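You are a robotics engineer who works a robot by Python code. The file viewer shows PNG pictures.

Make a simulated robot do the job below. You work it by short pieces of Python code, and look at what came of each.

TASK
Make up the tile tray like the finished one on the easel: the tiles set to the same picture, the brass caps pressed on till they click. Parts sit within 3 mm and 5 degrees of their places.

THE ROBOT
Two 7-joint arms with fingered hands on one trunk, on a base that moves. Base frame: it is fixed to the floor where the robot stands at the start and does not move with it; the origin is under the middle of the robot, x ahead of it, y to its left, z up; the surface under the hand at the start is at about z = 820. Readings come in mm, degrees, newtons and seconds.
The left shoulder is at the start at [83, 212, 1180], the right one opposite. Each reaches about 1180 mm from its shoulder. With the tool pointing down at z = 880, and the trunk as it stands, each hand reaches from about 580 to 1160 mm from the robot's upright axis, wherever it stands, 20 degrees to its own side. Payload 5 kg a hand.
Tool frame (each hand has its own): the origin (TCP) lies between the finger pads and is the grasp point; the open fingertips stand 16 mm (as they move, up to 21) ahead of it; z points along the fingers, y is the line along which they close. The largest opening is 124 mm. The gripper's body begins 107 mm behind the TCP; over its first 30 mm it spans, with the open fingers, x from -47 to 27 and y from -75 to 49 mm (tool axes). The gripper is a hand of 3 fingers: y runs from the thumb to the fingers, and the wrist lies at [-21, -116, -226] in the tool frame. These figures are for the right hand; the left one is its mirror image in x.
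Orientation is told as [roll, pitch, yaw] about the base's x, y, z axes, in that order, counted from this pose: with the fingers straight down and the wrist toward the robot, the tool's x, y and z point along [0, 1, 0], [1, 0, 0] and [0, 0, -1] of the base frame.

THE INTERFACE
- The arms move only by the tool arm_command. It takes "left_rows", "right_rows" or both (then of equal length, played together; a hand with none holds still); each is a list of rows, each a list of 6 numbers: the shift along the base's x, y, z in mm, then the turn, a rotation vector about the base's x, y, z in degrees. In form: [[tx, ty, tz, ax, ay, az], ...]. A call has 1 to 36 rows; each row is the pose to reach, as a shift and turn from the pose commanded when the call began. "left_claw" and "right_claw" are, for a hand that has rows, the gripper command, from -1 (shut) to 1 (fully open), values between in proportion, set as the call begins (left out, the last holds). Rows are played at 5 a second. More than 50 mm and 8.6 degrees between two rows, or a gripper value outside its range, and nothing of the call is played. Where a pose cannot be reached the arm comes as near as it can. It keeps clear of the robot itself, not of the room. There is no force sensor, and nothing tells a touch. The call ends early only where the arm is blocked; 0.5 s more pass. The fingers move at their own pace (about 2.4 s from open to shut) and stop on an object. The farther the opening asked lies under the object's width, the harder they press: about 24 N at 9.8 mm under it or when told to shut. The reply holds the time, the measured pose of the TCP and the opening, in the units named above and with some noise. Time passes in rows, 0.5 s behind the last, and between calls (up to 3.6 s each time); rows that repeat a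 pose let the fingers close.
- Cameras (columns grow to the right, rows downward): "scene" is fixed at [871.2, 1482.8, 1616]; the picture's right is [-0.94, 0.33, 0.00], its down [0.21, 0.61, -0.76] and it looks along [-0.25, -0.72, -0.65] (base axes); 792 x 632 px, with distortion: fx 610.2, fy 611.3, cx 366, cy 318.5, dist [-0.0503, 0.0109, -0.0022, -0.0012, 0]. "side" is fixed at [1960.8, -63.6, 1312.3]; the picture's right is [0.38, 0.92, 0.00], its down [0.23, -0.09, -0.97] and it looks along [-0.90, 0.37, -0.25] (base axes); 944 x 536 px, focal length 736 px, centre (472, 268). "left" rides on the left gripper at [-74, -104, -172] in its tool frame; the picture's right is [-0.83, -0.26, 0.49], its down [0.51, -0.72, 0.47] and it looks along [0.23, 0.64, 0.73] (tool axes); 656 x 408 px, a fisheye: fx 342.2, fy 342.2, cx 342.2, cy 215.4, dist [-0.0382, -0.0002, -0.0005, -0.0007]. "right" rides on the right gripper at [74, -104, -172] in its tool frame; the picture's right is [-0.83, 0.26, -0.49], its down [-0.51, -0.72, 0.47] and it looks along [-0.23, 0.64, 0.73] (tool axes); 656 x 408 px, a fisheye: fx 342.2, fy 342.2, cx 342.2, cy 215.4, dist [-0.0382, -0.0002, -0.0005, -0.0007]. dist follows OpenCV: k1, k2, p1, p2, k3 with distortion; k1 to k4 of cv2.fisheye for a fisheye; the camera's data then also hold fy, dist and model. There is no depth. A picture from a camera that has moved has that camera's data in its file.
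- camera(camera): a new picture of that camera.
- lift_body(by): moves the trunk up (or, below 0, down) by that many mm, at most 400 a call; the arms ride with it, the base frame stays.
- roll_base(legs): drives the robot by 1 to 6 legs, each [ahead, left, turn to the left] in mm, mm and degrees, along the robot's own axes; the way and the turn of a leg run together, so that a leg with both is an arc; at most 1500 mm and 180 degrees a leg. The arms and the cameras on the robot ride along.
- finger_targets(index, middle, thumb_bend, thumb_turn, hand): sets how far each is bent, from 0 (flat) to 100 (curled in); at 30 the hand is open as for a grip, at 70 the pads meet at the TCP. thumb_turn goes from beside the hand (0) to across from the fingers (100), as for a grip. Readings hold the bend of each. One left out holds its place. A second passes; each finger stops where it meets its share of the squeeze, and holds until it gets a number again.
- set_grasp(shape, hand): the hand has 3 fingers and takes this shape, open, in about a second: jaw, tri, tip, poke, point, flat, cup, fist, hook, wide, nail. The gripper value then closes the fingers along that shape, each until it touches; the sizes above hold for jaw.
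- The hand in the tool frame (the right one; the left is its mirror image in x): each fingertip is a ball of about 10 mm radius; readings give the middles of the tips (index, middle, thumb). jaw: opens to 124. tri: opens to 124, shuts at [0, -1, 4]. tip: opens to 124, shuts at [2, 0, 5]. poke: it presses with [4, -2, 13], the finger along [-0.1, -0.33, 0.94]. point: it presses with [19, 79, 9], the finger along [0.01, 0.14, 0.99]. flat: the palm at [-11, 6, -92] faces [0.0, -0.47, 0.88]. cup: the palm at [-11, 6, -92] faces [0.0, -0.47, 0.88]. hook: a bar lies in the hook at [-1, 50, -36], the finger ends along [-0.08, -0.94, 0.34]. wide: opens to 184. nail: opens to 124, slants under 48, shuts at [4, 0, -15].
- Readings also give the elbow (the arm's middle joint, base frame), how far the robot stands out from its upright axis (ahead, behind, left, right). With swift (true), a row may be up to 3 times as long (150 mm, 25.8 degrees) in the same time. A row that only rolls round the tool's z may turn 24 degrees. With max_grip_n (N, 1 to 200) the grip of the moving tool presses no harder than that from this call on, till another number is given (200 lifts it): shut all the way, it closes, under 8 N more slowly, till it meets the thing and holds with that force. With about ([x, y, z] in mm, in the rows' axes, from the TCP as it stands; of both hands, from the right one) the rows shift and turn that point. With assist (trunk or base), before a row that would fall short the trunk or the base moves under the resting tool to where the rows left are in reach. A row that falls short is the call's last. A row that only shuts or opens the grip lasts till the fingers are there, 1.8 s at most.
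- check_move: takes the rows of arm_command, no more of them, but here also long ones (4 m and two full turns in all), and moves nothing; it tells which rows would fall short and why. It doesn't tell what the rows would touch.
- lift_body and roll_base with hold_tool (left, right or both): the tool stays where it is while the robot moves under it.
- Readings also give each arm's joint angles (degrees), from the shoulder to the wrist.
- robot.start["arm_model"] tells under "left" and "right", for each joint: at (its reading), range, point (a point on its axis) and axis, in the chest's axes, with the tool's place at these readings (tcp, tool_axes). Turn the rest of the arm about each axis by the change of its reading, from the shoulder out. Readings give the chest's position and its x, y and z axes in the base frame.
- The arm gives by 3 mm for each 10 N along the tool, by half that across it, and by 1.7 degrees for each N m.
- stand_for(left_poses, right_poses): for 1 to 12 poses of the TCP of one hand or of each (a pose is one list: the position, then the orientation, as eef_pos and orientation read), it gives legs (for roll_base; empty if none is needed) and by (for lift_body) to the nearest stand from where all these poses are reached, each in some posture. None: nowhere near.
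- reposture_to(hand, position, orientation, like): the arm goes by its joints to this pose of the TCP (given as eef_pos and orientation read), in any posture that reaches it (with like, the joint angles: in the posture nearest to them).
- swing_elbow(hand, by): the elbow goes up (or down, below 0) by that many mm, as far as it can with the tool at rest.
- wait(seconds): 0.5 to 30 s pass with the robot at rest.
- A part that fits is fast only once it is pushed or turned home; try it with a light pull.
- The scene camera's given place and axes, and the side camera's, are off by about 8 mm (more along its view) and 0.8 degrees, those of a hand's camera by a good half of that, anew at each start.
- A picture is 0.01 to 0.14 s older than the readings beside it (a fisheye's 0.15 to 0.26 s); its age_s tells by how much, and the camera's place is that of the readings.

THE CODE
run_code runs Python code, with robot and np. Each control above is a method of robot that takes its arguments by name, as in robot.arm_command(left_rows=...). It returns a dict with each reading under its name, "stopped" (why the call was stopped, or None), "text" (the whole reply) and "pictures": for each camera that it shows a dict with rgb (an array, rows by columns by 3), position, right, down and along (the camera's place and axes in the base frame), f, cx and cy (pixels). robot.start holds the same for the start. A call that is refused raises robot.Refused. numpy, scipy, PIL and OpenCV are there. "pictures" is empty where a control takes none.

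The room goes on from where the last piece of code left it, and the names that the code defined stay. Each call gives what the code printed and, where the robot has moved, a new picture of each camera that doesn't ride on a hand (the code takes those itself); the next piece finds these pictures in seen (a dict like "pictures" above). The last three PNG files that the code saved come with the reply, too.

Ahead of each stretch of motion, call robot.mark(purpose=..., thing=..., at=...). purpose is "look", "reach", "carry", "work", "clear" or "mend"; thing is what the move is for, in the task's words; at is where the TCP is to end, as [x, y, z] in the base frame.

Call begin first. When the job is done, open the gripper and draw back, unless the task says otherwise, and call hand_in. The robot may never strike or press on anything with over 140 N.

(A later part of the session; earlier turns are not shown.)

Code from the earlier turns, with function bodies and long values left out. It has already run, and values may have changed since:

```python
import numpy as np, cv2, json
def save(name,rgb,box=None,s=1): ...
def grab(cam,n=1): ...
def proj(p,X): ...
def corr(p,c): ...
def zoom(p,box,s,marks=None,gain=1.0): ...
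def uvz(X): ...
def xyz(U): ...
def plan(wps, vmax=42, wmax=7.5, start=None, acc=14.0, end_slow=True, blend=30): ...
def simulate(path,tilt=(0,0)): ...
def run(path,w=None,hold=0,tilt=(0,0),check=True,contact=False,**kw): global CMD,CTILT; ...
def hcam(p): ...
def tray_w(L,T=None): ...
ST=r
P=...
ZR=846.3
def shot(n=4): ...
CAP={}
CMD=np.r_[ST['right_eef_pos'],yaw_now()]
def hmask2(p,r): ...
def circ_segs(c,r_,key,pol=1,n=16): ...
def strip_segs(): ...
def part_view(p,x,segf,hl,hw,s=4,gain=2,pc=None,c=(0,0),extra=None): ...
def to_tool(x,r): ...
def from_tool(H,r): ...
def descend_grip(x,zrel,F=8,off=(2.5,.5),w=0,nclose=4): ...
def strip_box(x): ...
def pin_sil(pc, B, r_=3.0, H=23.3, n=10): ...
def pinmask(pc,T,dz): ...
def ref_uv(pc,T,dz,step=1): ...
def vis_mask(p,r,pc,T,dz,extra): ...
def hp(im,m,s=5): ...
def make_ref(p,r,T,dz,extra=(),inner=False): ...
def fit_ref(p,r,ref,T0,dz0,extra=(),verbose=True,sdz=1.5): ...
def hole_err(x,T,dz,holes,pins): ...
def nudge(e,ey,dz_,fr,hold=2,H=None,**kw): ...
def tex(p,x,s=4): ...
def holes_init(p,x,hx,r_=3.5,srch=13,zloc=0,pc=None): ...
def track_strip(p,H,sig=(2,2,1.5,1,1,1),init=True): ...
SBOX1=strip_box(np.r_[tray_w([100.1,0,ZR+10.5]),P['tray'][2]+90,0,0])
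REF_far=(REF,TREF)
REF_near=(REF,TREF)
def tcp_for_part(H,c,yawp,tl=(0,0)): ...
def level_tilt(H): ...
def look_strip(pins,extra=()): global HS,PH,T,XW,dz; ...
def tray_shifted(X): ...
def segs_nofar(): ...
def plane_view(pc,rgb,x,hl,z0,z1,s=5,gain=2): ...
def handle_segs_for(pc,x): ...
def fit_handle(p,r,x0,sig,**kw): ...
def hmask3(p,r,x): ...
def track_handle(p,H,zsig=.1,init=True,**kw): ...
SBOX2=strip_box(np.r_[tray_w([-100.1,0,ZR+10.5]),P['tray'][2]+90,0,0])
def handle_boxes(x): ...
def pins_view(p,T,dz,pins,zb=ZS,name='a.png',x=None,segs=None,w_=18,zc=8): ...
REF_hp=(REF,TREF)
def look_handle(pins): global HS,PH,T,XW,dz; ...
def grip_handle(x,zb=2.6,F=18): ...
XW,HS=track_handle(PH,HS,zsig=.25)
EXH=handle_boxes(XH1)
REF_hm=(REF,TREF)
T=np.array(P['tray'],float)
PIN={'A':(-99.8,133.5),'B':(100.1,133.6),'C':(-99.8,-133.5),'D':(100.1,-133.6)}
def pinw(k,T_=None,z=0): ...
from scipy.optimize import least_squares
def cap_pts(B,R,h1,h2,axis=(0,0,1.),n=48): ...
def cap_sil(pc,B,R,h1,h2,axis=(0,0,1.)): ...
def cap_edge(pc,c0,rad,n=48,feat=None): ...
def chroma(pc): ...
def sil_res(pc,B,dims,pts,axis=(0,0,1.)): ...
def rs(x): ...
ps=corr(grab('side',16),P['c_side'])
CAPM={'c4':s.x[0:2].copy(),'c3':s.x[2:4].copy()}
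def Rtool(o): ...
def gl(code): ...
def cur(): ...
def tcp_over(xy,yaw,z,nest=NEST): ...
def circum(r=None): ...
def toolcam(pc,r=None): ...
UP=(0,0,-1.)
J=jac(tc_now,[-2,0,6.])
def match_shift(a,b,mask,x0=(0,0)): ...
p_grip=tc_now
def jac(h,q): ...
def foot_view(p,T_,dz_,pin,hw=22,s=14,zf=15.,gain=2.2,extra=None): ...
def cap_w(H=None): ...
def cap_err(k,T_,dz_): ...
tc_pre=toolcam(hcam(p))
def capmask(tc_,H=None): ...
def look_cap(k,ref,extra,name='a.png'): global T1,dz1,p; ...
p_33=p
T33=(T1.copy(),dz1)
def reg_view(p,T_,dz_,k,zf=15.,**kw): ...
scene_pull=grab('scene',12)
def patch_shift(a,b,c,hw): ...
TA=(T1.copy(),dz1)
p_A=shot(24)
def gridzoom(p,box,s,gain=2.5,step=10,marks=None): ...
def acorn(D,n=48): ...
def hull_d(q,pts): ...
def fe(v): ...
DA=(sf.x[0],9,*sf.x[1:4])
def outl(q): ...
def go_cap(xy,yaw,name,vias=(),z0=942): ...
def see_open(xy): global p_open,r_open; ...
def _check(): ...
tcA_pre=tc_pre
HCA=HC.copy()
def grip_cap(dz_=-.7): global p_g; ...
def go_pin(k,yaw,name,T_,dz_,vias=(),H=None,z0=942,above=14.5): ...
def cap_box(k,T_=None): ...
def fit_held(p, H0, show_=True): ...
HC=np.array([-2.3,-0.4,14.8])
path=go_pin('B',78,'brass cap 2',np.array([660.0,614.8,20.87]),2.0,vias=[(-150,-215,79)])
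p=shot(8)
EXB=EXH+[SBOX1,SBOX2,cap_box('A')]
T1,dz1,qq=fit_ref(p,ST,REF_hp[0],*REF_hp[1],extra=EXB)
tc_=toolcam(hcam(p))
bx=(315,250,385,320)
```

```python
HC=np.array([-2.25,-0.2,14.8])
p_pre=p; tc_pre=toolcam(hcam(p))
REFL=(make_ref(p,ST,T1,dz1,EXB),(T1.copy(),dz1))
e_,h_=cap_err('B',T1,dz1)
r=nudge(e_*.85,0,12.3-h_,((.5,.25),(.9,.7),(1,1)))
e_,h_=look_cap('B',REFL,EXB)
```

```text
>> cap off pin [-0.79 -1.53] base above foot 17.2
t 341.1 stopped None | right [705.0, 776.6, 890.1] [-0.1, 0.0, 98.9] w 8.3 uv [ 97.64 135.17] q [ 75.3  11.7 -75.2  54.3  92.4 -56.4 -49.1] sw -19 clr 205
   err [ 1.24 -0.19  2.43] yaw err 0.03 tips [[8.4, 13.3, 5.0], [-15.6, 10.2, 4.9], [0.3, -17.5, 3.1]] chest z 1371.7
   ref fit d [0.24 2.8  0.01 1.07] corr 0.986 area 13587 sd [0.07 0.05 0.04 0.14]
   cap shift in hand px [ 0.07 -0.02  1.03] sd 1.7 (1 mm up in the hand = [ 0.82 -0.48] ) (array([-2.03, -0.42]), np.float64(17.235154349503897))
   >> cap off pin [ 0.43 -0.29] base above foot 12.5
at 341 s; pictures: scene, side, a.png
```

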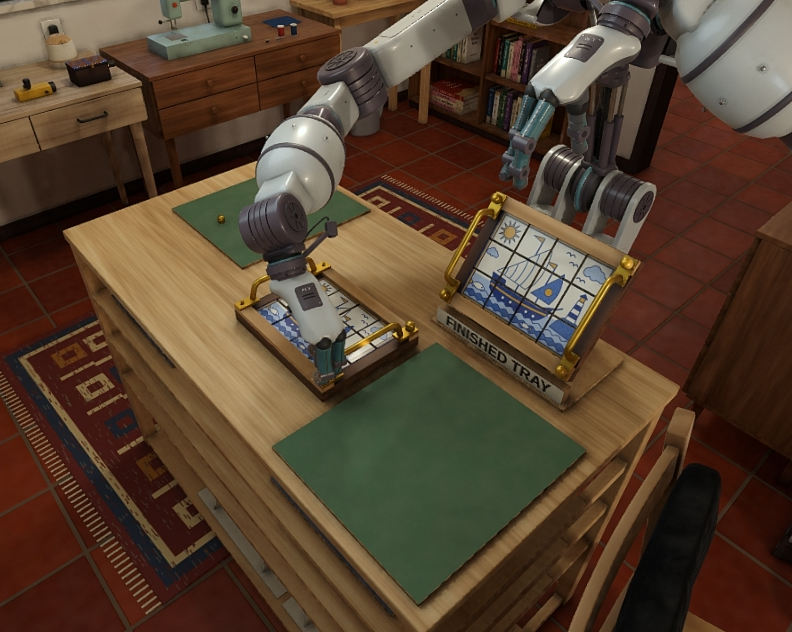

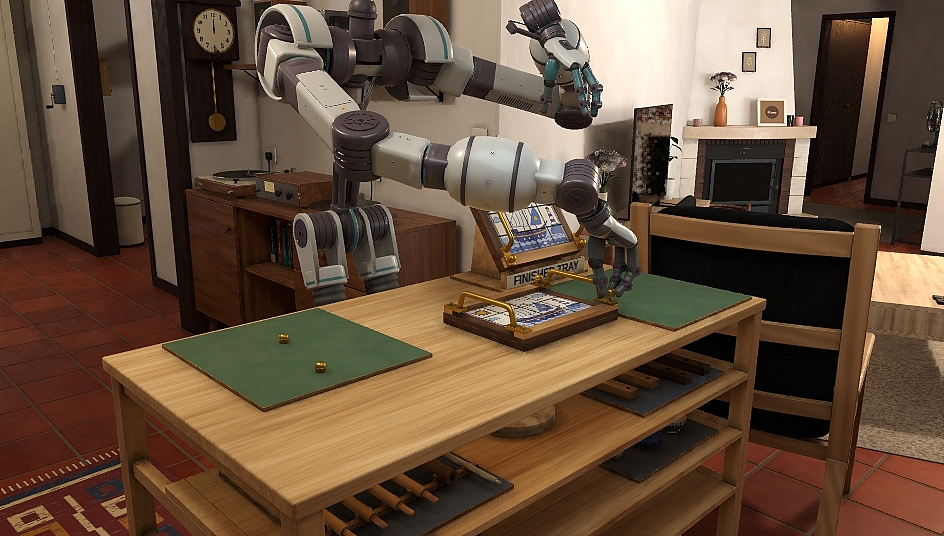

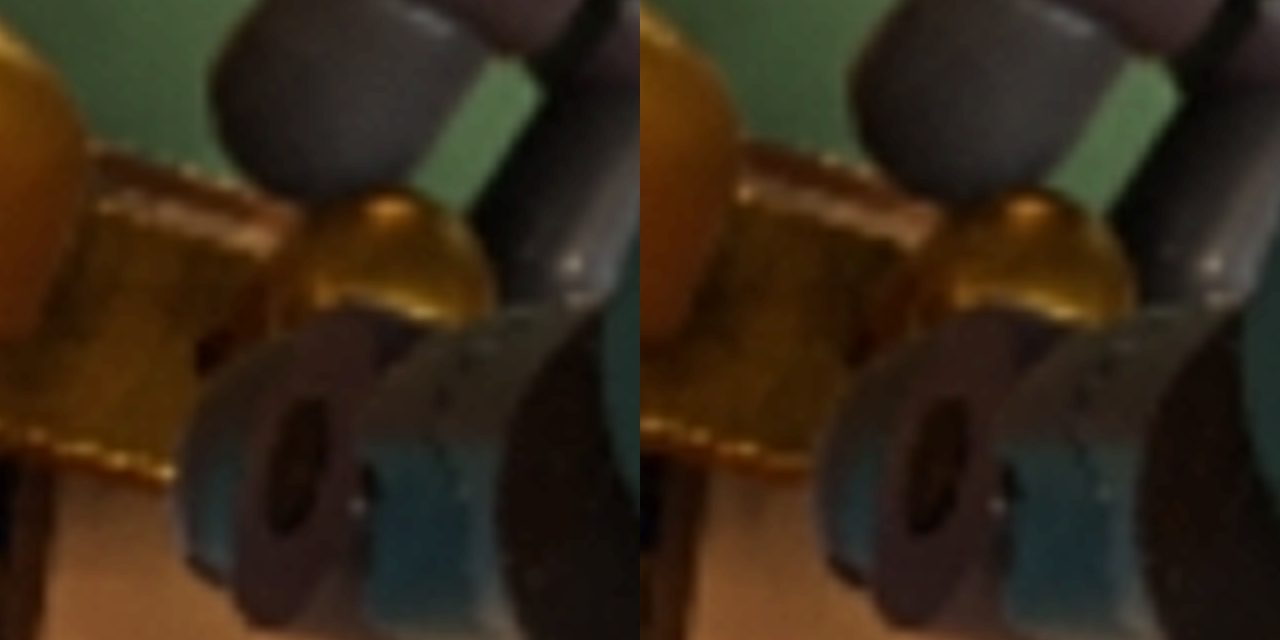

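```python
def enter_press(k,name,ref,extra,e0,h0):
    global h_,e_,p_press,T_press
    nudge(e0*.5,0,5.3-h0,((1,.2),(1,.55),(1,.85),(1,1)),hold=1)
    e_,h_=look_cap(k,ref,extra)
    sh,sd=match_shift(tc_pre['rgb'],toolcam(hcam(p))['rgb'],capmask(tc_pre))
    if h_>6.5 or np.hypot(*sh[:2])>1.3 or np.hypot(*e_)>1.3:
        print('NOT pressing'); return False
    robot.mark(purpose='work',thing=name,at=[float(CMD[0]),float(CMD[1]),float(CMD[2]-h_+1)])
    nudge(np.zeros(2),0,-(h_-0.3)-8.3,((0,.15),(0,.35),(0,.55),(0,.72),(0,.88),(0,1)),hold=1,max_grip_n=18)
    e_,h_=look_cap(k,ref,extra); p_press=p; T_press=(T1.copy(),dz1)
    return True
ok=enter_press('B','brass cap 2',REFL,EXB,e_,h_)
def seat_view(p,T_,dz_,k,**kw):
    pc=hcam(p); cy,do=acorn(DA); B=np.array([*PIN[k],ZR+dz_+15])
    return foot_view(p,T_,dz_,PIN[k],extra=outl(proj(pc,tray_w(np.vstack([cy,do])+B,T_)))[::2],**kw)
save('b.png',np.hstack([seat_view(p_33,*T33,'A',hw=26,s=11,gain=3),seat_view(p,T1,dz1,'B',hw=26,s=11,gain=3)]))
```

```text
t 342.5 stopped None | right [703.1, 775.0, 882.0] [-0.1, 0.0, 98.9] w 8.9 uv [ 95.29 134.35] q [ 74.8  11.4 -75.1  53.7  92.3 -56.1 -49.6] sw -19 clr 200
   err [-0.41 -1.85  1.48] yaw err 0.03 tips [[8.4, 13.3, 5.0], [-15.6, 10.2, 4.9], [0.3, -17.5, 3.1]] chest z 1371.7
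   ref fit d [-0.68  0.83  0.01  0.17] corr 0.987 area 13389 sd [0.07 0.05 0.04 0.13]
   cap shift in hand px [ 0.57 -0.29  1.07] sd 3.3 (1 mm up in the hand = [ 0.82 -0.48] ) (array([-2.03, -0.42]), np.float64(17.235154349503897))
   >> cap off pin [-0.35  0.4 ] base above foot 5.3
t 344.0 stopped None | right [702.6, 776.0, 877.0] [-0.3, -0.3, 98.9] w 7.8 uv [ 95.18 135.46] q [ 74.8  11.1 -76.   52.8  93.4 -55.2 -50.5] sw -19 clr 198
   err [-0.91 -0.85  9.74] yaw err 0.03 tips [[8.5, 10.9, 4.0], [-14.9, 9.0, 4.5], [-1.1, -17.4, 2.6]] chest z 1373.0
   ref fit d [-1.3   1.8   0.13  0.02] corr 0.985 area 13168 sd [0.07 0.05 0.04 0.13]
   cap shift in hand px [ 3.04 -0.7   1.04] sd 5.7 (1 mm up in the hand = [ 0.82 -0.48] ) (array([-2.29, -1.22]), np.float64(16.226991538680743))
   >> cap off pin [0.1  0.25] base above foot 0.4
at 344 s; pictures: scene, side, a.png, b.png
```

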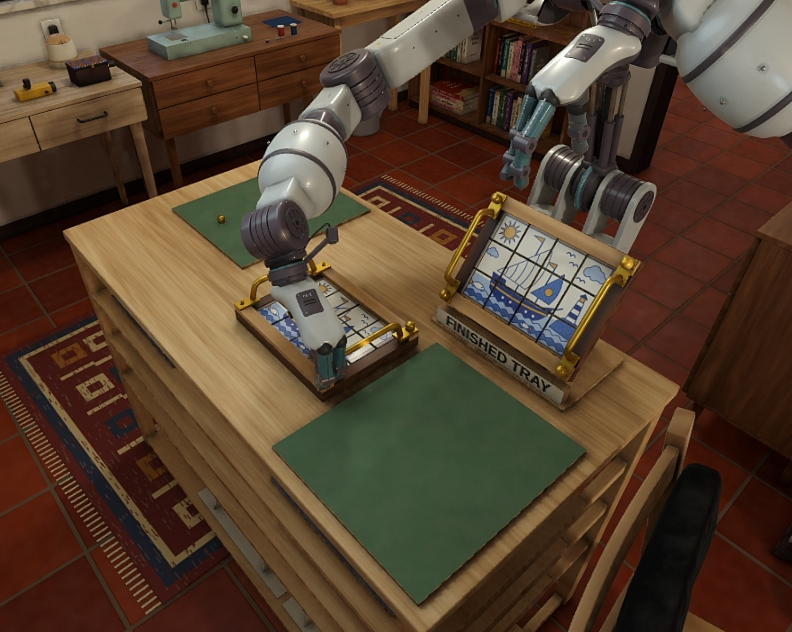

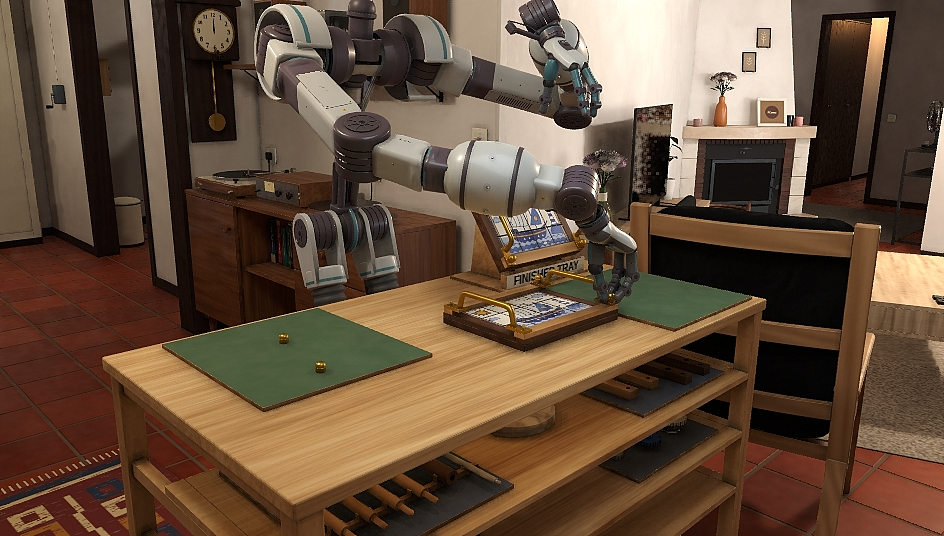

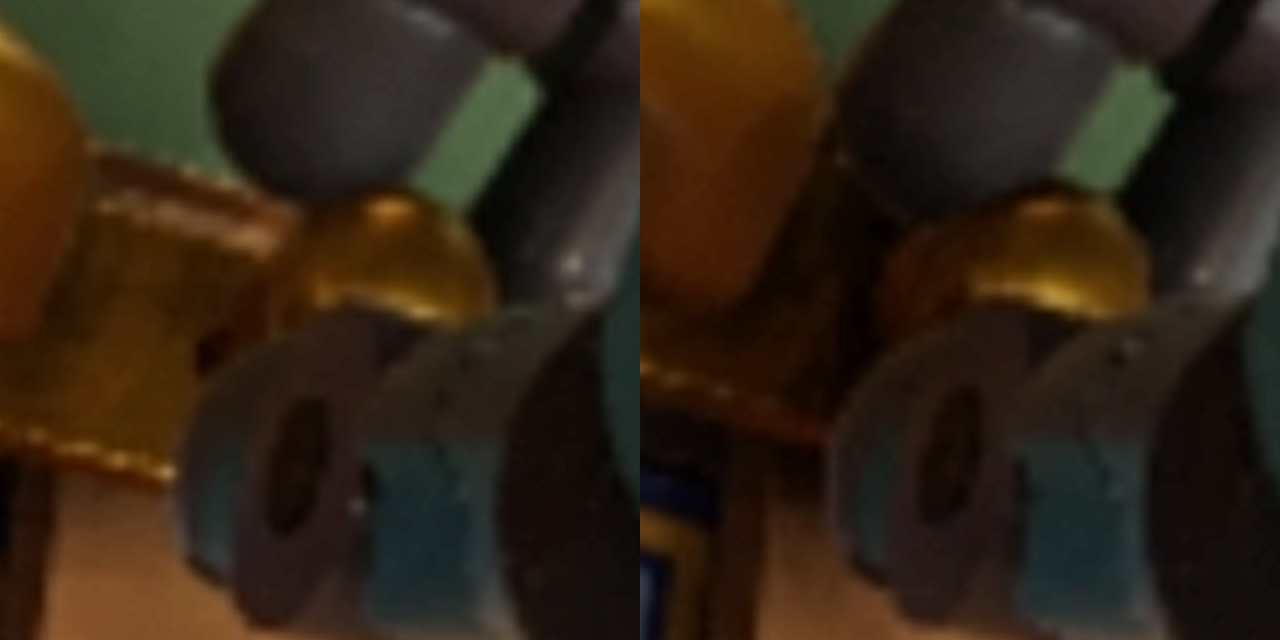

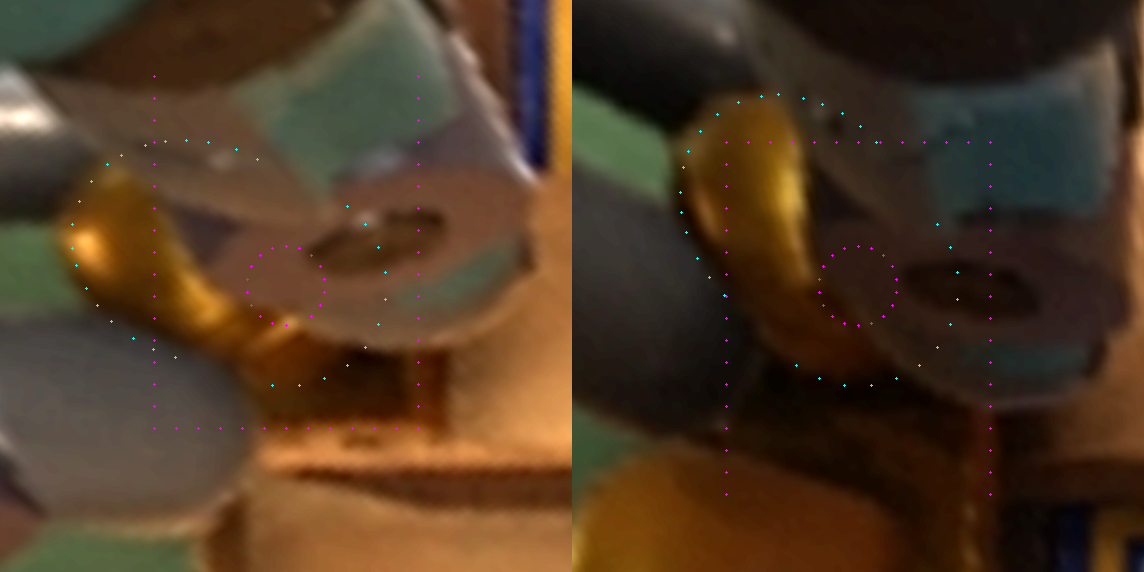

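```python
def pull_test(k,ref,extra,up=18.):
    global e_,h_
    nudge(np.zeros(2),0,up,((1,.18),(1,.4),(1,.55),(1,.67),(1,.78),(1,.89),(1,1)),hold=1,max_grip_n=2)
    e_,h_=look_cap(k,ref,extra)
    save('b.png',np.hstack([seat_view(p_press,*T_press,k,hw=26,s=11,gain=3),seat_view(p,T1,dz1,k,hw=26,s=11,gain=3)]))
pull_test('B',REFL,EXB)
```

```text
t 346.4 stopped None | right [703.4, 776.6, 885.9] [0.0, 0.1, 98.9] w 6.5 uv [ 96.14 135.74] q [ 75.3  11.7 -75.8  54.2  92.9 -55.9 -49.2] sw -19 clr 203
   err [-0.11 -0.25  0.64] yaw err 0.03 tips [[8.5, 10.9, 4.0], [-15.7, 9.1, 4.6], [0.6, -16.0, 3.8]] chest z 1372.0
   ref fit d [-1.28  2.5  -0.   -0.12] corr 0.987 area 13555 sd [0.07 0.05 0.04 0.13]
   cap shift in hand px [0.49 0.68 0.91] sd 10.4 (1 mm up in the hand = [ 0.82 -0.48] ) (array([-2.83, -0.38]), np.float64(15.988426252459275))
   >> cap off pin [0.4  0.01] base above foot 9.4
at 346 s; pictures: scene, side, a.png, b.png
```

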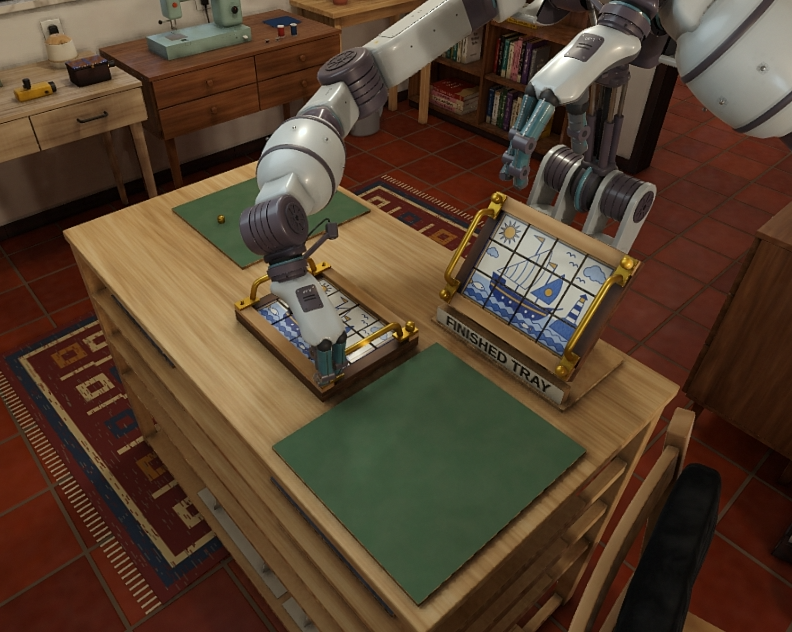

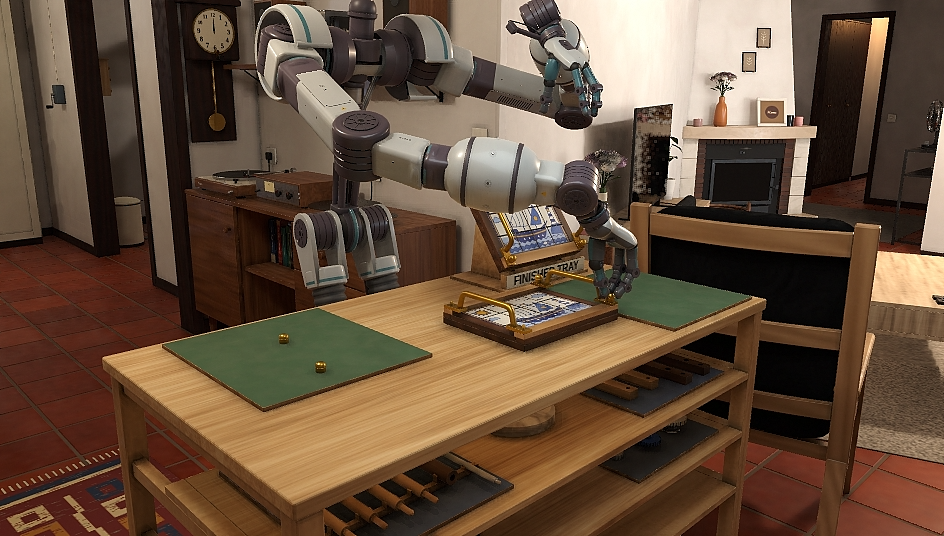

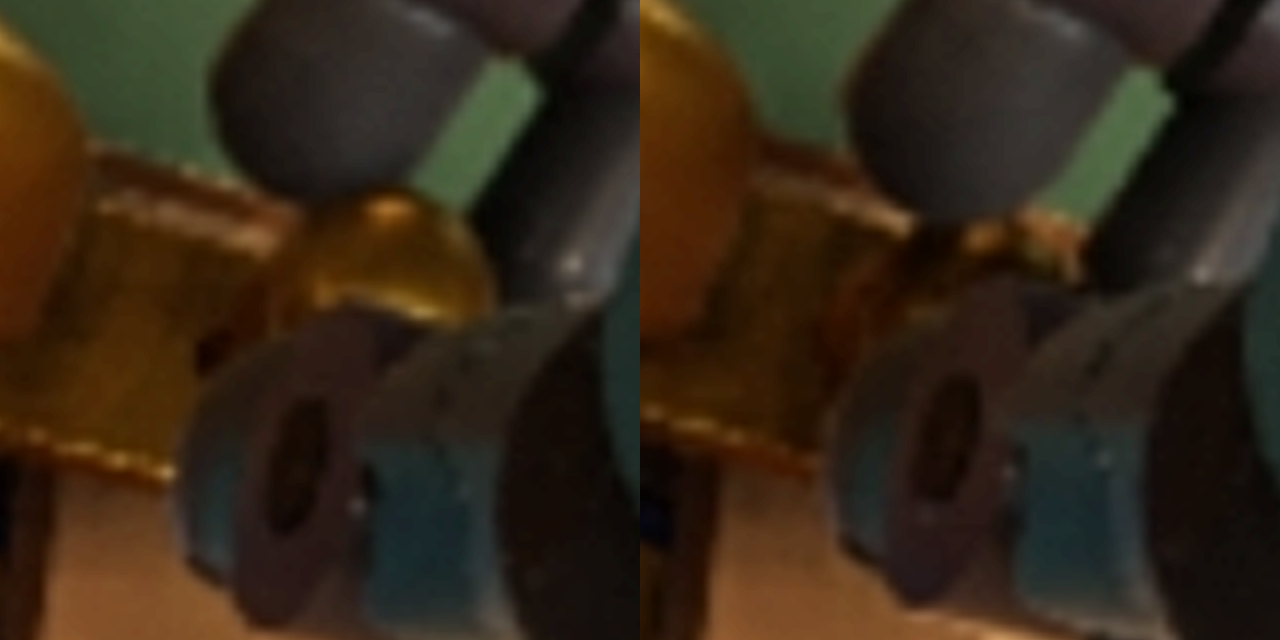

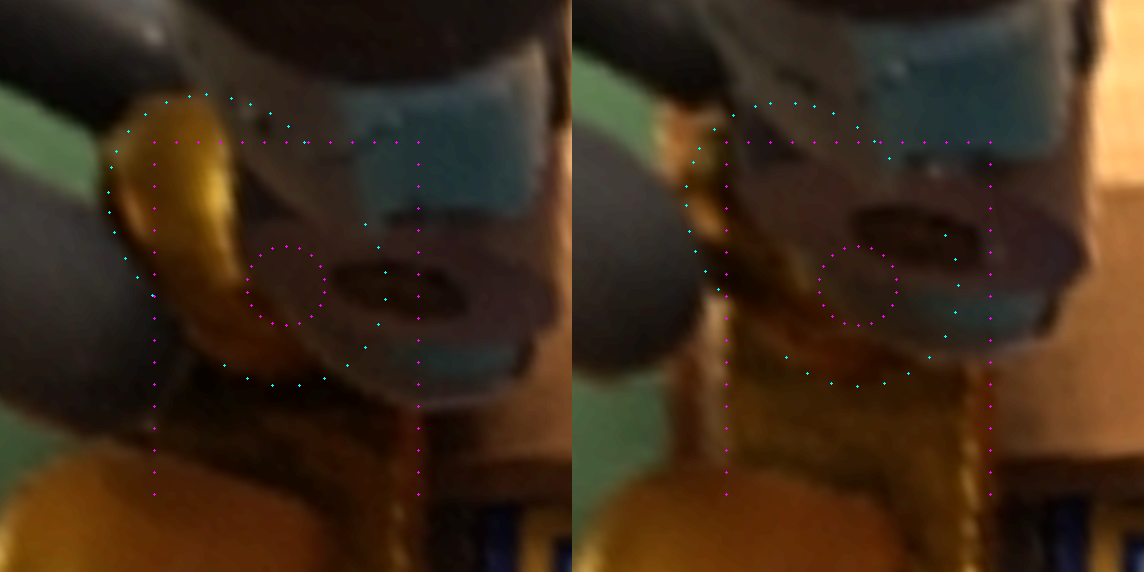

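```python
ps2=corr(grab('side',6),P['c_side']); pc2=corr(grab('scene',6),P['c_scene'])
for k_ in ('c1','c2'):
    uv=np.ravel(proj(ps,CAP[k_])); print(k_,patch_shift(ps['rgb'],ps2['rgb'],uv,8))
CAPM['c2']=CAP['c2'][:2]+[1.05,.7]; CAPM['c1']=CAP['c1'][:2]+[1.05,.7]
robot.mark(purpose='clear',thing='brass cap 2',at=[float(CMD[0]),float(CMD[1]),942.])
r=run(np.array([CMD+[0,0,a_,0] for a_ in (.5,2,5)]),w=32,contact=True,check=False,max_grip_n=8)
p_B=shot(12); T1,dz1,qq=fit_ref(p_B,ST,REFL[0],*REFL[1],extra=EXB); TB=(T1.copy(),dz1)
save('b.png',np.hstack([seat_view(p_A,*TA,'A',hw=26,s=11,gain=2.5),seat_view(p_B,*TB,'B',hw=26,s=11,gain=2.5)]))
path=go_cap(CAPM['c2'],103,'brass cap 3',vias=[(-70,-180,92)])
r=run(path,hold=2)
Ho=see_open(CAPM['c2'])
```

```text
c1 (array([-0.01, -0.  ,  0.99]), np.float64(2.1578868716567223))
c2 (array([-0.06,  0.  ,  0.68]), np.float64(6.954594515124612))
t 348.4 stopped None | right [704.3, 775.8, 890.3] [-0.1, 0.1, 98.9] w 31.9 uv [ 96.7  134.67] q [ 75.5  11.9 -75.8  54.6  92.7 -56.1 -48.8] sw -19 clr 205
   err [ 0.79 -1.05  0.04] yaw err 0.03 tips [[8.8, 25.7, 5.0], [-15.8, 26.4, 5.2], [0.4, -26.8, 2.2]] chest z 1372.0
   ref fit d [0.36 1.45 0.01 3.22] corr 0.988 area 13351 sd [0.07 0.05 0.04 0.14]
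sim rows 22 min-norm: clr 204 mar 35 sw -19..8 end 8 err 0.0002 | fixed swivel: clr 204 mar 22
[[96.0, 136.0, 898.0, 78.0, 208.0, 35.0], [96.0, 136.0, 919.0, 78.0, 220.0, 36.0], [87.0, 119.0, 942.0, 79.0, 233.0, 39.0], [68.0, 82.0, 942.0, 80.0, 236.0, 44.0], [48.0, 45.0, 942.0, 82.0, 219.0, 49.0], [29.0, 8.0, 942.0, 84.0, 208.0, 53.0], [9.0, -29.0, 942.0, 85.0, 204.0, 52.0], [-10.0, -66.0, 942.0, 87.0, 208.0, 51.0], [-29.0, -103.0, 942.0, 89.0, 219.0, 50.0], [-49.0, -140.0, 942.0, 90.0, 238.0, 49.0], [-68.0, -177.0, 941.0, 92.0, 262.0, 48.0], [-88.0, -213.0, 938.0, 93.0, 286.0, 47.0], [-107.0, -250.0, 933.0, 95.0, 314.0, 46.0], [-126.0, -287.0, 928.0, 96.0, 344.0, 44.0], [-146.0, -323.0, 923.0, 98.0, 377.0, 43.0], [-165.0, -360.0, 918.0, 99.0, 409.0, 42.0], [-185.0, -396.0, 913.0, 101.0, 443.0, 40.0], [-204.0, -433.0, 908.0, 102.0, 478.0, 39.0], [-216.0, -456.0, 888.0, 103.0, 501.0, 39.0], [-216.0, -456.0, 863.0, 103.0, 501.0, 40.0], [-216.0, -456.0, 849.0, 103.0, 502.0, 41.0], [-216.0, -456.0, 845.0, 103.0, 502.0, 41.0]]
t 353.9 stopped None | right [623.6, 112.5, 846.8] [0.0, -0.1, 123.6] w 31.9 uv [-214.99 -456.37] q [  55.2   70.9  -68.4   83.1  117.1  -74.3 -106.2] sw 8 clr 502
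   err [1.25 0.44 2.  ] yaw err -0.27 tips [[8.8, 25.7, 5.0], [-15.8, 26.4, 5.2], [-0.6, -27.2, 2.7]] chest z 1371.7
   expected in tool [-0.92  0.31 17.1 ]
   seen in tool [-1.42  1.11  9.39] sd 0.44
at 354 s; pictures: scene, side, b.png, a.png
```

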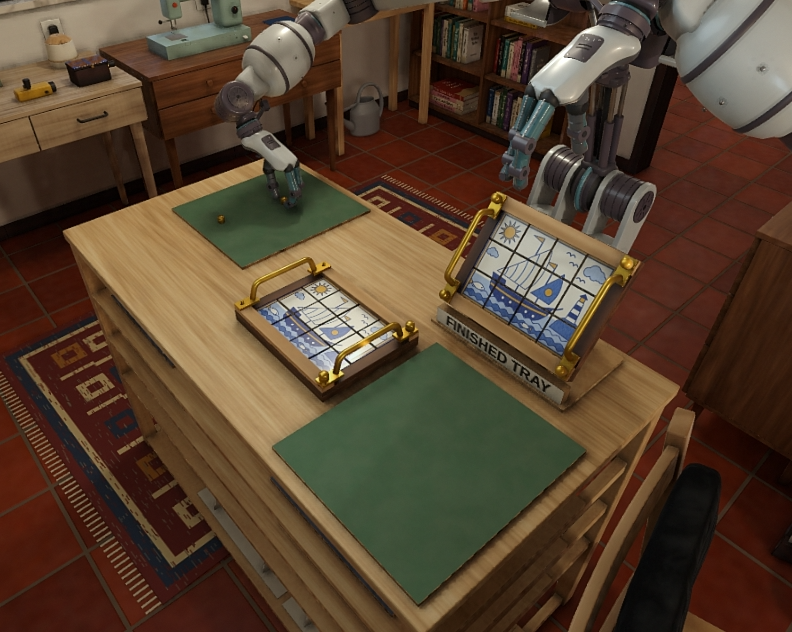

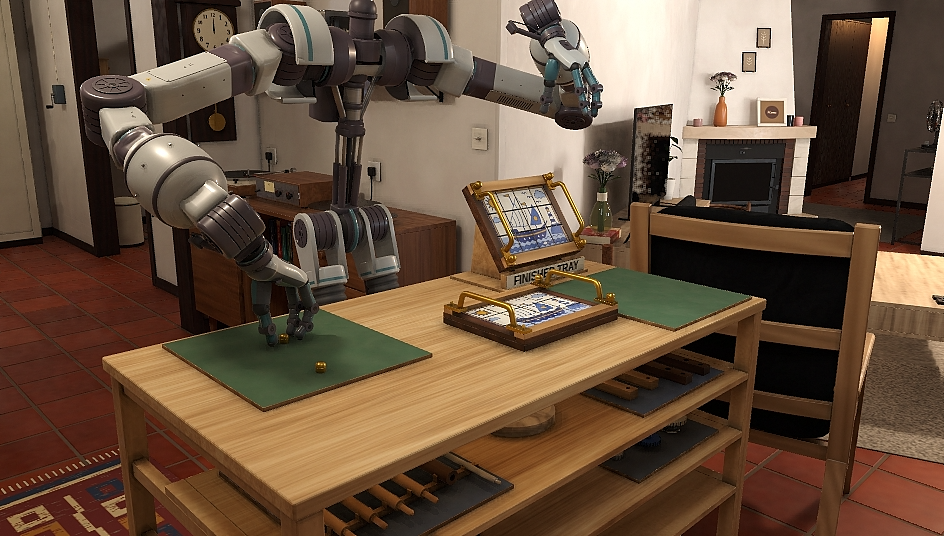

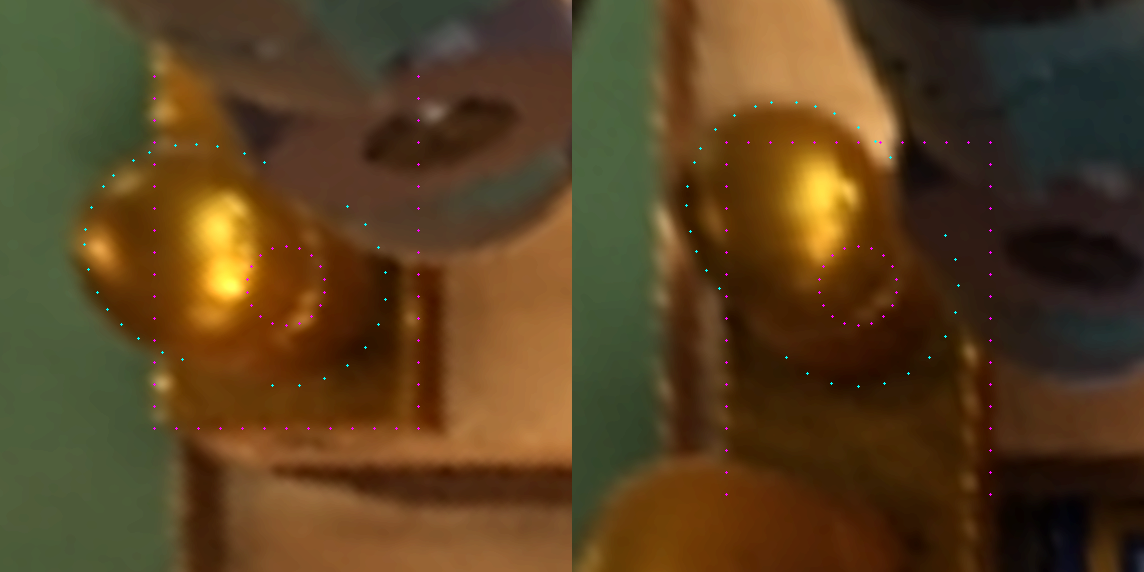

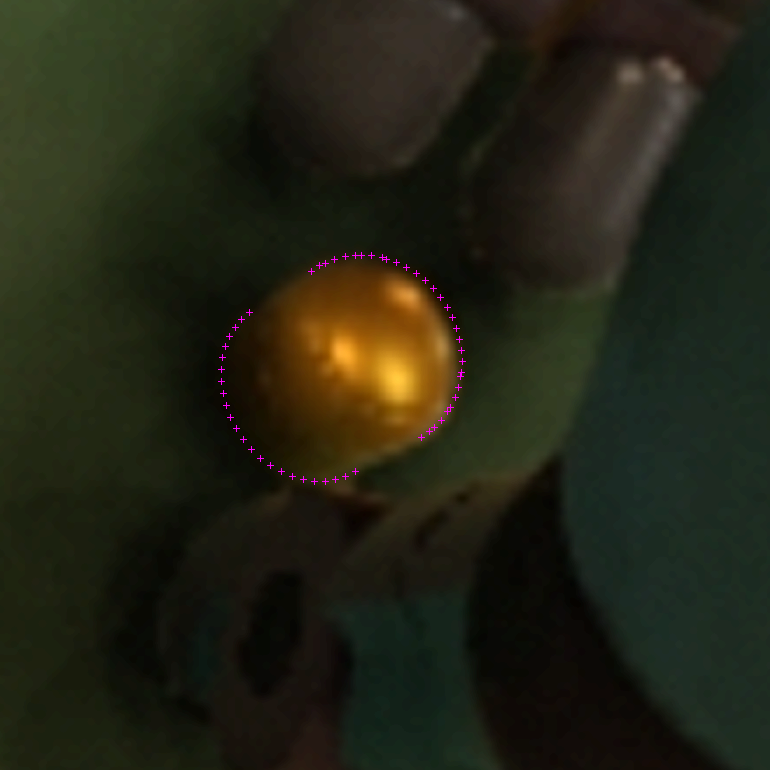

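```python
pc3=corr(grab('scene',6),P['c_scene'])
for lab,L in (('tile1',(-30,60,ZR)),('tile2',(30,-60,ZR)),('tile3',(40,30,ZR)),('D',(100,-133.6,ZR+15))):
    uv=np.ravel(proj(pc3,tray_w(np.array(L,float)))); print(lab,patch_shift(pc2['rgb'],pc3['rgb'],uv,7)[0][:2],patch_shift(scene_pull['rgb'],pc3['rgb'],uv,7)[0][:2])
grip_cap(-1.0)
```

```text
tile1 [-0.02  0.05] [-0.05 -0.06]
tile2 [0.57 0.57] [-0.06 -0.05]
tile3 [1.6  1.07] [ 0.54 -0.25]
D [-0.   -0.01] [-0.02  0.  ]
t 355.1 stopped None | right [623.2, 112.0, 844.6] [0.1, 0.0, 124.1] w 9.2 uv [-215.54 -456.7 ] q [  55.2   70.7  -68.4   82.9  117.   -74.6 -106.6] sw 8 clr 502
   err [ 0.85 -0.06  0.8 ] yaw err 0.23 tips [[9.4, 14.3, 5.9], [-15.1, 9.7, 4.5], [0.2, -20.0, 4.1]] chest z 1371.7
   (array([-0.32, -1.48]), np.float64(18.53049207110372))
   vs first grip px [-1.1   0.36  0.88] sd 4.9 mm [ 0.66 -0.62]
at 355 s; pictures: scene, side, a.png
```

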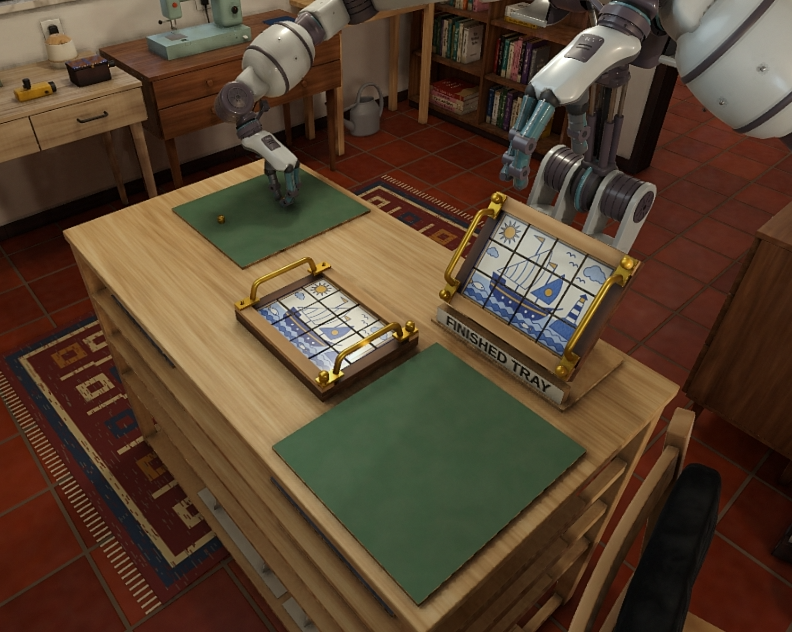

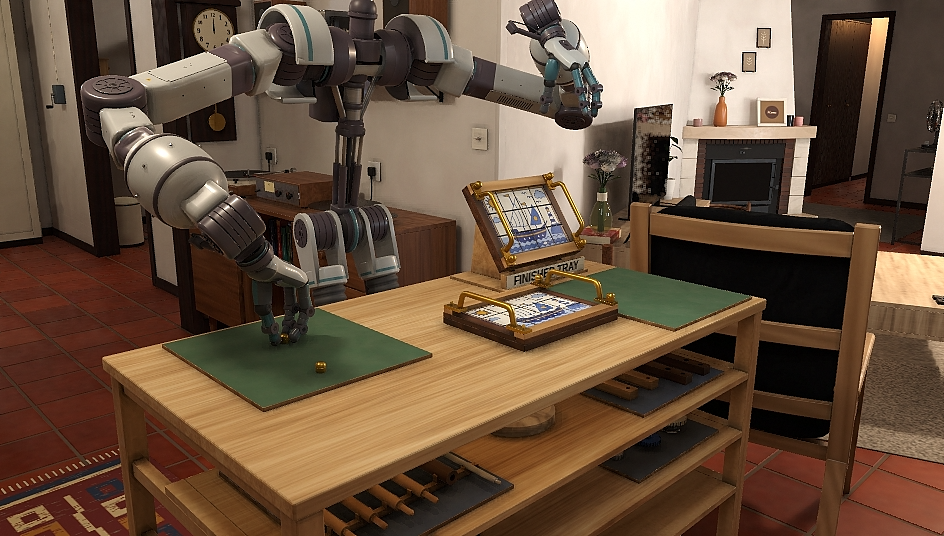

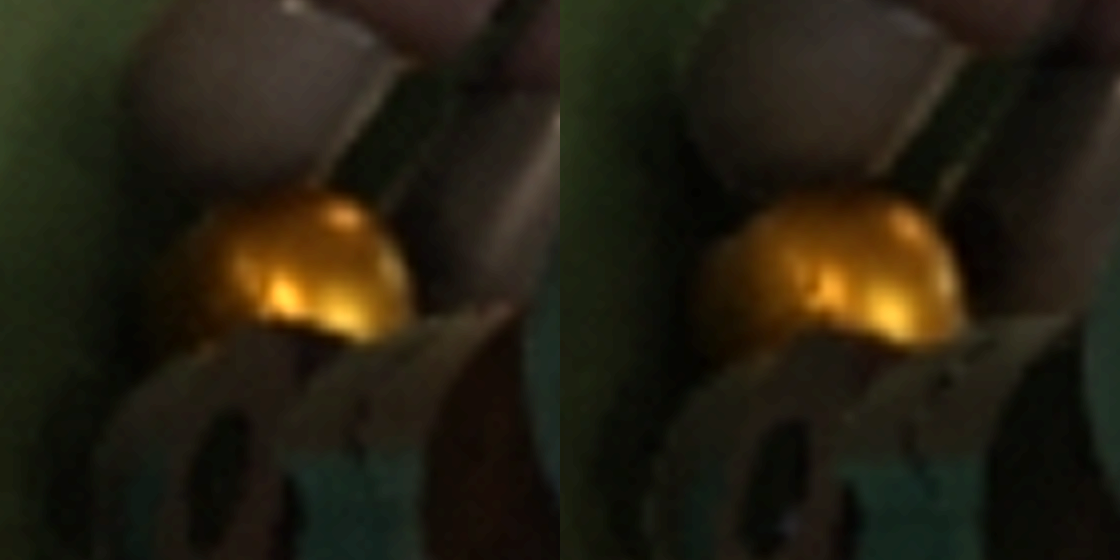

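```python
HC=np.array([-1.4,-0.7,15.3])
goal=tcp_over(pinw('C',np.array([660.2,614.6,20.9])),105,936,nest=HC[:2])
robot.mark(purpose='carry',thing='brass cap 3',at=[float(goal[0]),float(goal[1]),880.])
path=plan([((CMD[0],CMD[1],925),103),(tuple(goal),105)],start=CMD,blend=35,vmax=40,acc=10)
S=np.array(simulate(path)); print(np.round(np.c_[uvz(path[:,:3]),path[:,3],S[:,:2]],0).tolist())
assert S[:,0].min()>35 and S[:,1].min()>12
r=run(path,hold=2); print(circum())
p=shot(12); p_hovC=p; r_hovC=dict(ST)
XHM=np.array(XW); XHM[3:]=[-159.1,0,0]
EXM=handle_boxes(XHM)+EXH+[SBOX1,SBOX2,cap_box('A'),cap_box('B')]
Th,dzh,qq=fit_ref(p,ST,REF_hm[0],*REF_hm[1],extra=EXM); print(Th,dzh)
save('h.png',zoom(p,(150,100,550,408),3,gain=1.6))
pins_view(p,Th,dzh,[PIN['C']],zb=15.,name='a.png',w_=12,zc=4)
save('b.png',foot_view(p,Th,dzh,PIN['C'],s=16))
```

```text
sim rows 15 min-norm: clr 207 mar 37 sw -12..8 end -12 err 0.0001 | fixed swivel: clr 207 mar 39
[[-216.0, -456.0, 850.0, 103.0, 502.0, 41.0], [-216.0, -456.0, 865.0, 103.0, 501.0, 40.0], [-216.0, -456.0, 891.0, 103.0, 501.0, 38.0], [-212.0, -443.0, 921.0, 103.0, 488.0, 37.0], [-199.0, -407.0, 927.0, 103.0, 453.0, 38.0], [-186.0, -370.0, 928.0, 104.0, 417.0, 39.0], [-173.0, -333.0, 929.0, 104.0, 382.0, 40.0], [-160.0, -296.0, 930.0, 104.0, 347.0, 40.0], [-147.0, -259.0, 932.0, 104.0, 313.0, 41.0], [-134.0, -222.0, 933.0, 104.0, 281.0, 41.0], [-123.0, -190.0, 934.0, 105.0, 253.0, 42.0], [-114.0, -164.0, 935.0, 105.0, 232.0, 42.0], [-108.0, -147.0, 936.0, 105.0, 218.0, 42.0], [-104.0, -136.0, 936.0, 105.0, 209.0, 42.0], [-103.0, -133.0, 936.0, 105.0, 207.0, 42.0]]
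t 358.7 stopped None | right [612.4, 453.2, 935.8] [-0.1, -0.1, 125.7] w 6.6 uv [-104.09 -134.03] q [ 68.9  48.2 -71.1  93.2 104.7 -72.  -71.6] sw -11 clr 206
   err [-0.65 -0.83 -0.2 ] yaw err -0.17 tips [[9.0, 11.8, 4.2], [-15.8, 8.9, 4.8], [-0.4, -18.4, 4.4]] chest z 1372.0
(array([-2.03, -1.33]), np.float64(17.14968643062902))
   ref fit d [-2.16 -0.29  0.18 -0.08] corr 0.760 area 1211 sd [1.48 1.12 0.62 1.46]
[659.95 613.03  21.13] 1.6217612010633733
at 359 s; pictures: scene, side, h.png, a.png, b.png
```

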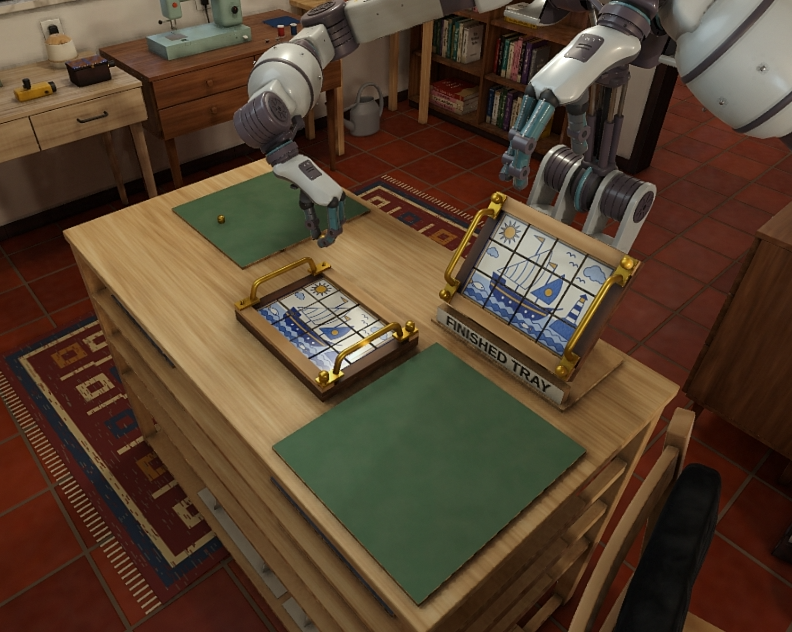

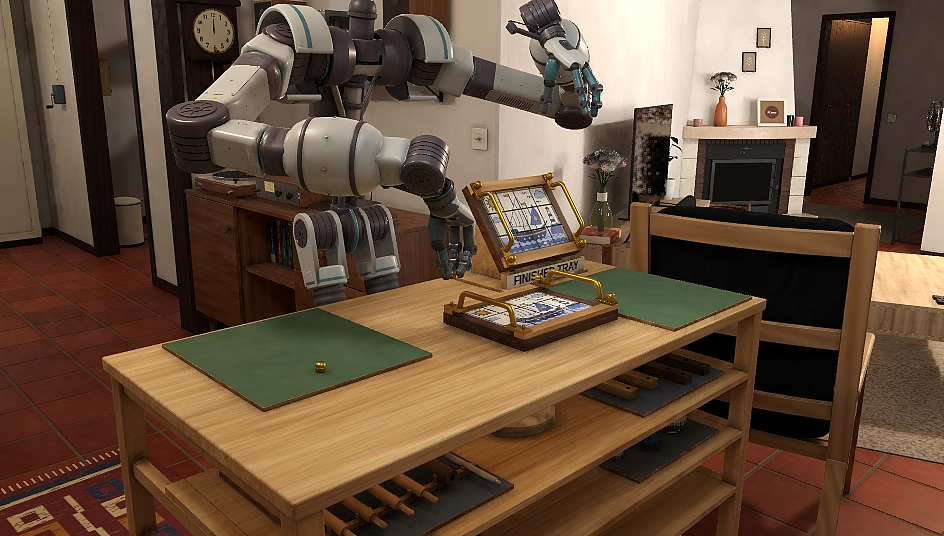

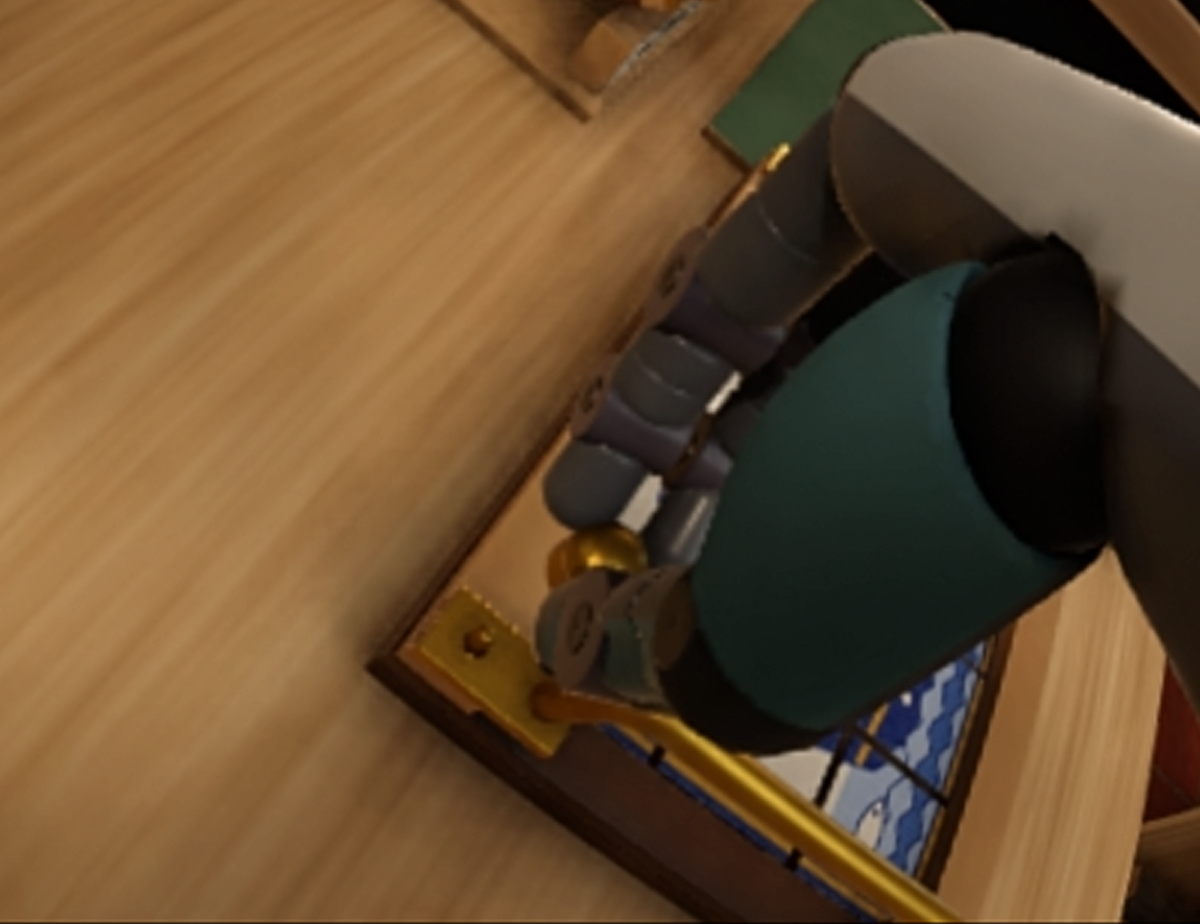

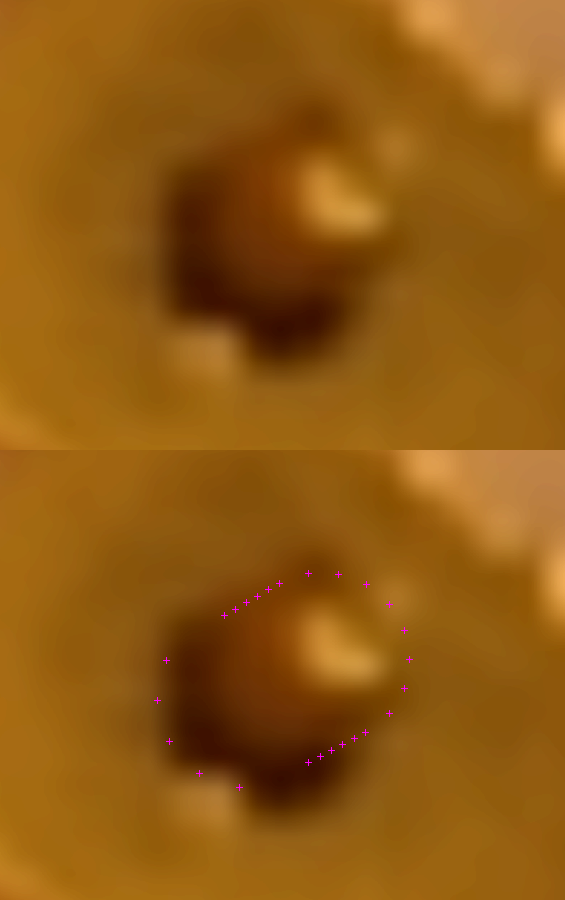

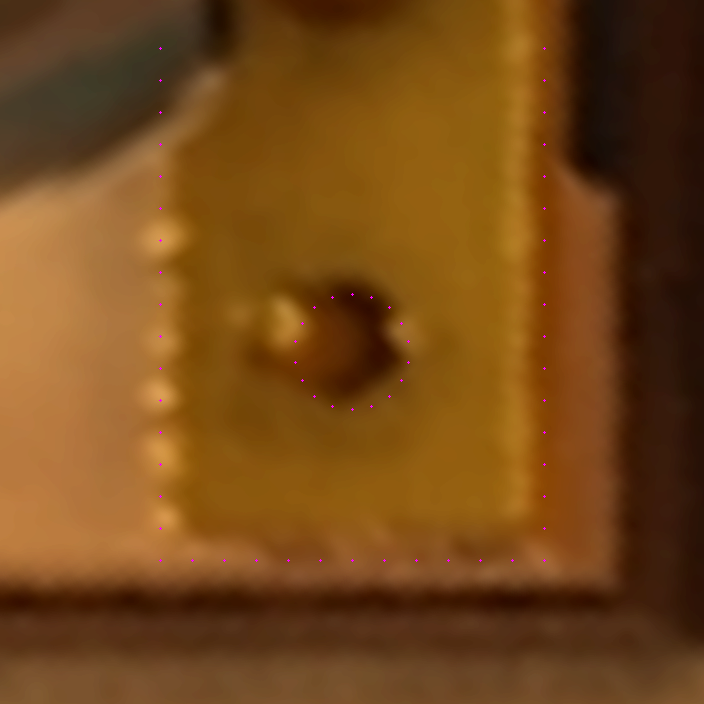

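```python
pcC=hcam(p_hovC)
pin_uv=np.ravel(proj(pcC,tray_w([PIN['C'][0]+.6,PIN['C'][1]+.5,ZR+dzh+15],Th)))
for nm,RF in (('hm',REF_hm),('hp',REF_hp),('far',REF_far),('near',REF_near)):
    try:
        Tq,dq,qq=fit_ref(p_hovC,r_hovC,RF[0],Th,dzh,extra=EXM,sdz=1.0)
        # slide the fit along the line of sight of the tiles till the pin agrees too
        ct=np.ravel(proj(pcC,tray_w([60,-85,ZR+dq],Tq)))
        def g_(v):
            return np.r_[np.ravel(proj(pcC,tray_w([60,-85,ZR+v[3]],v[:3])))-ct,np.ravel(proj(pcC,tray_w([*PIN['C'],ZR+v[3]+15],v[:3])))-pin_uv]
        s_=least_squares(g_,[*Tq,dq]); print(nm,Tq,dq,'->',s_.x)
    except Exception as ex_: print(nm,ex_)
tc_=toolcam(pcC); bx=(315,250,385,320)
save('a.png',np.hstack([zoom(tcA_pre,bx,8,gain=2.5,marks=cap_sil(tcA_pre,HCA,8.5,11,6,axis=UP)[0][::3]),zoom(tc_,bx,8,gain=2.5,marks=cap_sil(tc_,HC,8.5,11,6,axis=UP)[0][::3])]))
```

```text
ref fit d [-0.21 -0.07 -0.01 -0.03] corr 0.755 area 1209 sd [1.46 0.86 0.63 0.99]
hm [659.73 612.96  21.11] 1.5917287377730016 -> [660.63 614.47  21.03   0.06]
hp Singular matrix
   ref fit d [ 0.41 -0.06 -0.06 -0.03] corr 0.906 area 828 sd [0.6  1.26 0.6  0.98]
far [660.36 612.97  21.07] 1.5956218794656865 -> [660.99 614.    20.9    0.74]
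near Singular matrix
at 359 s; pictures: a.png
```

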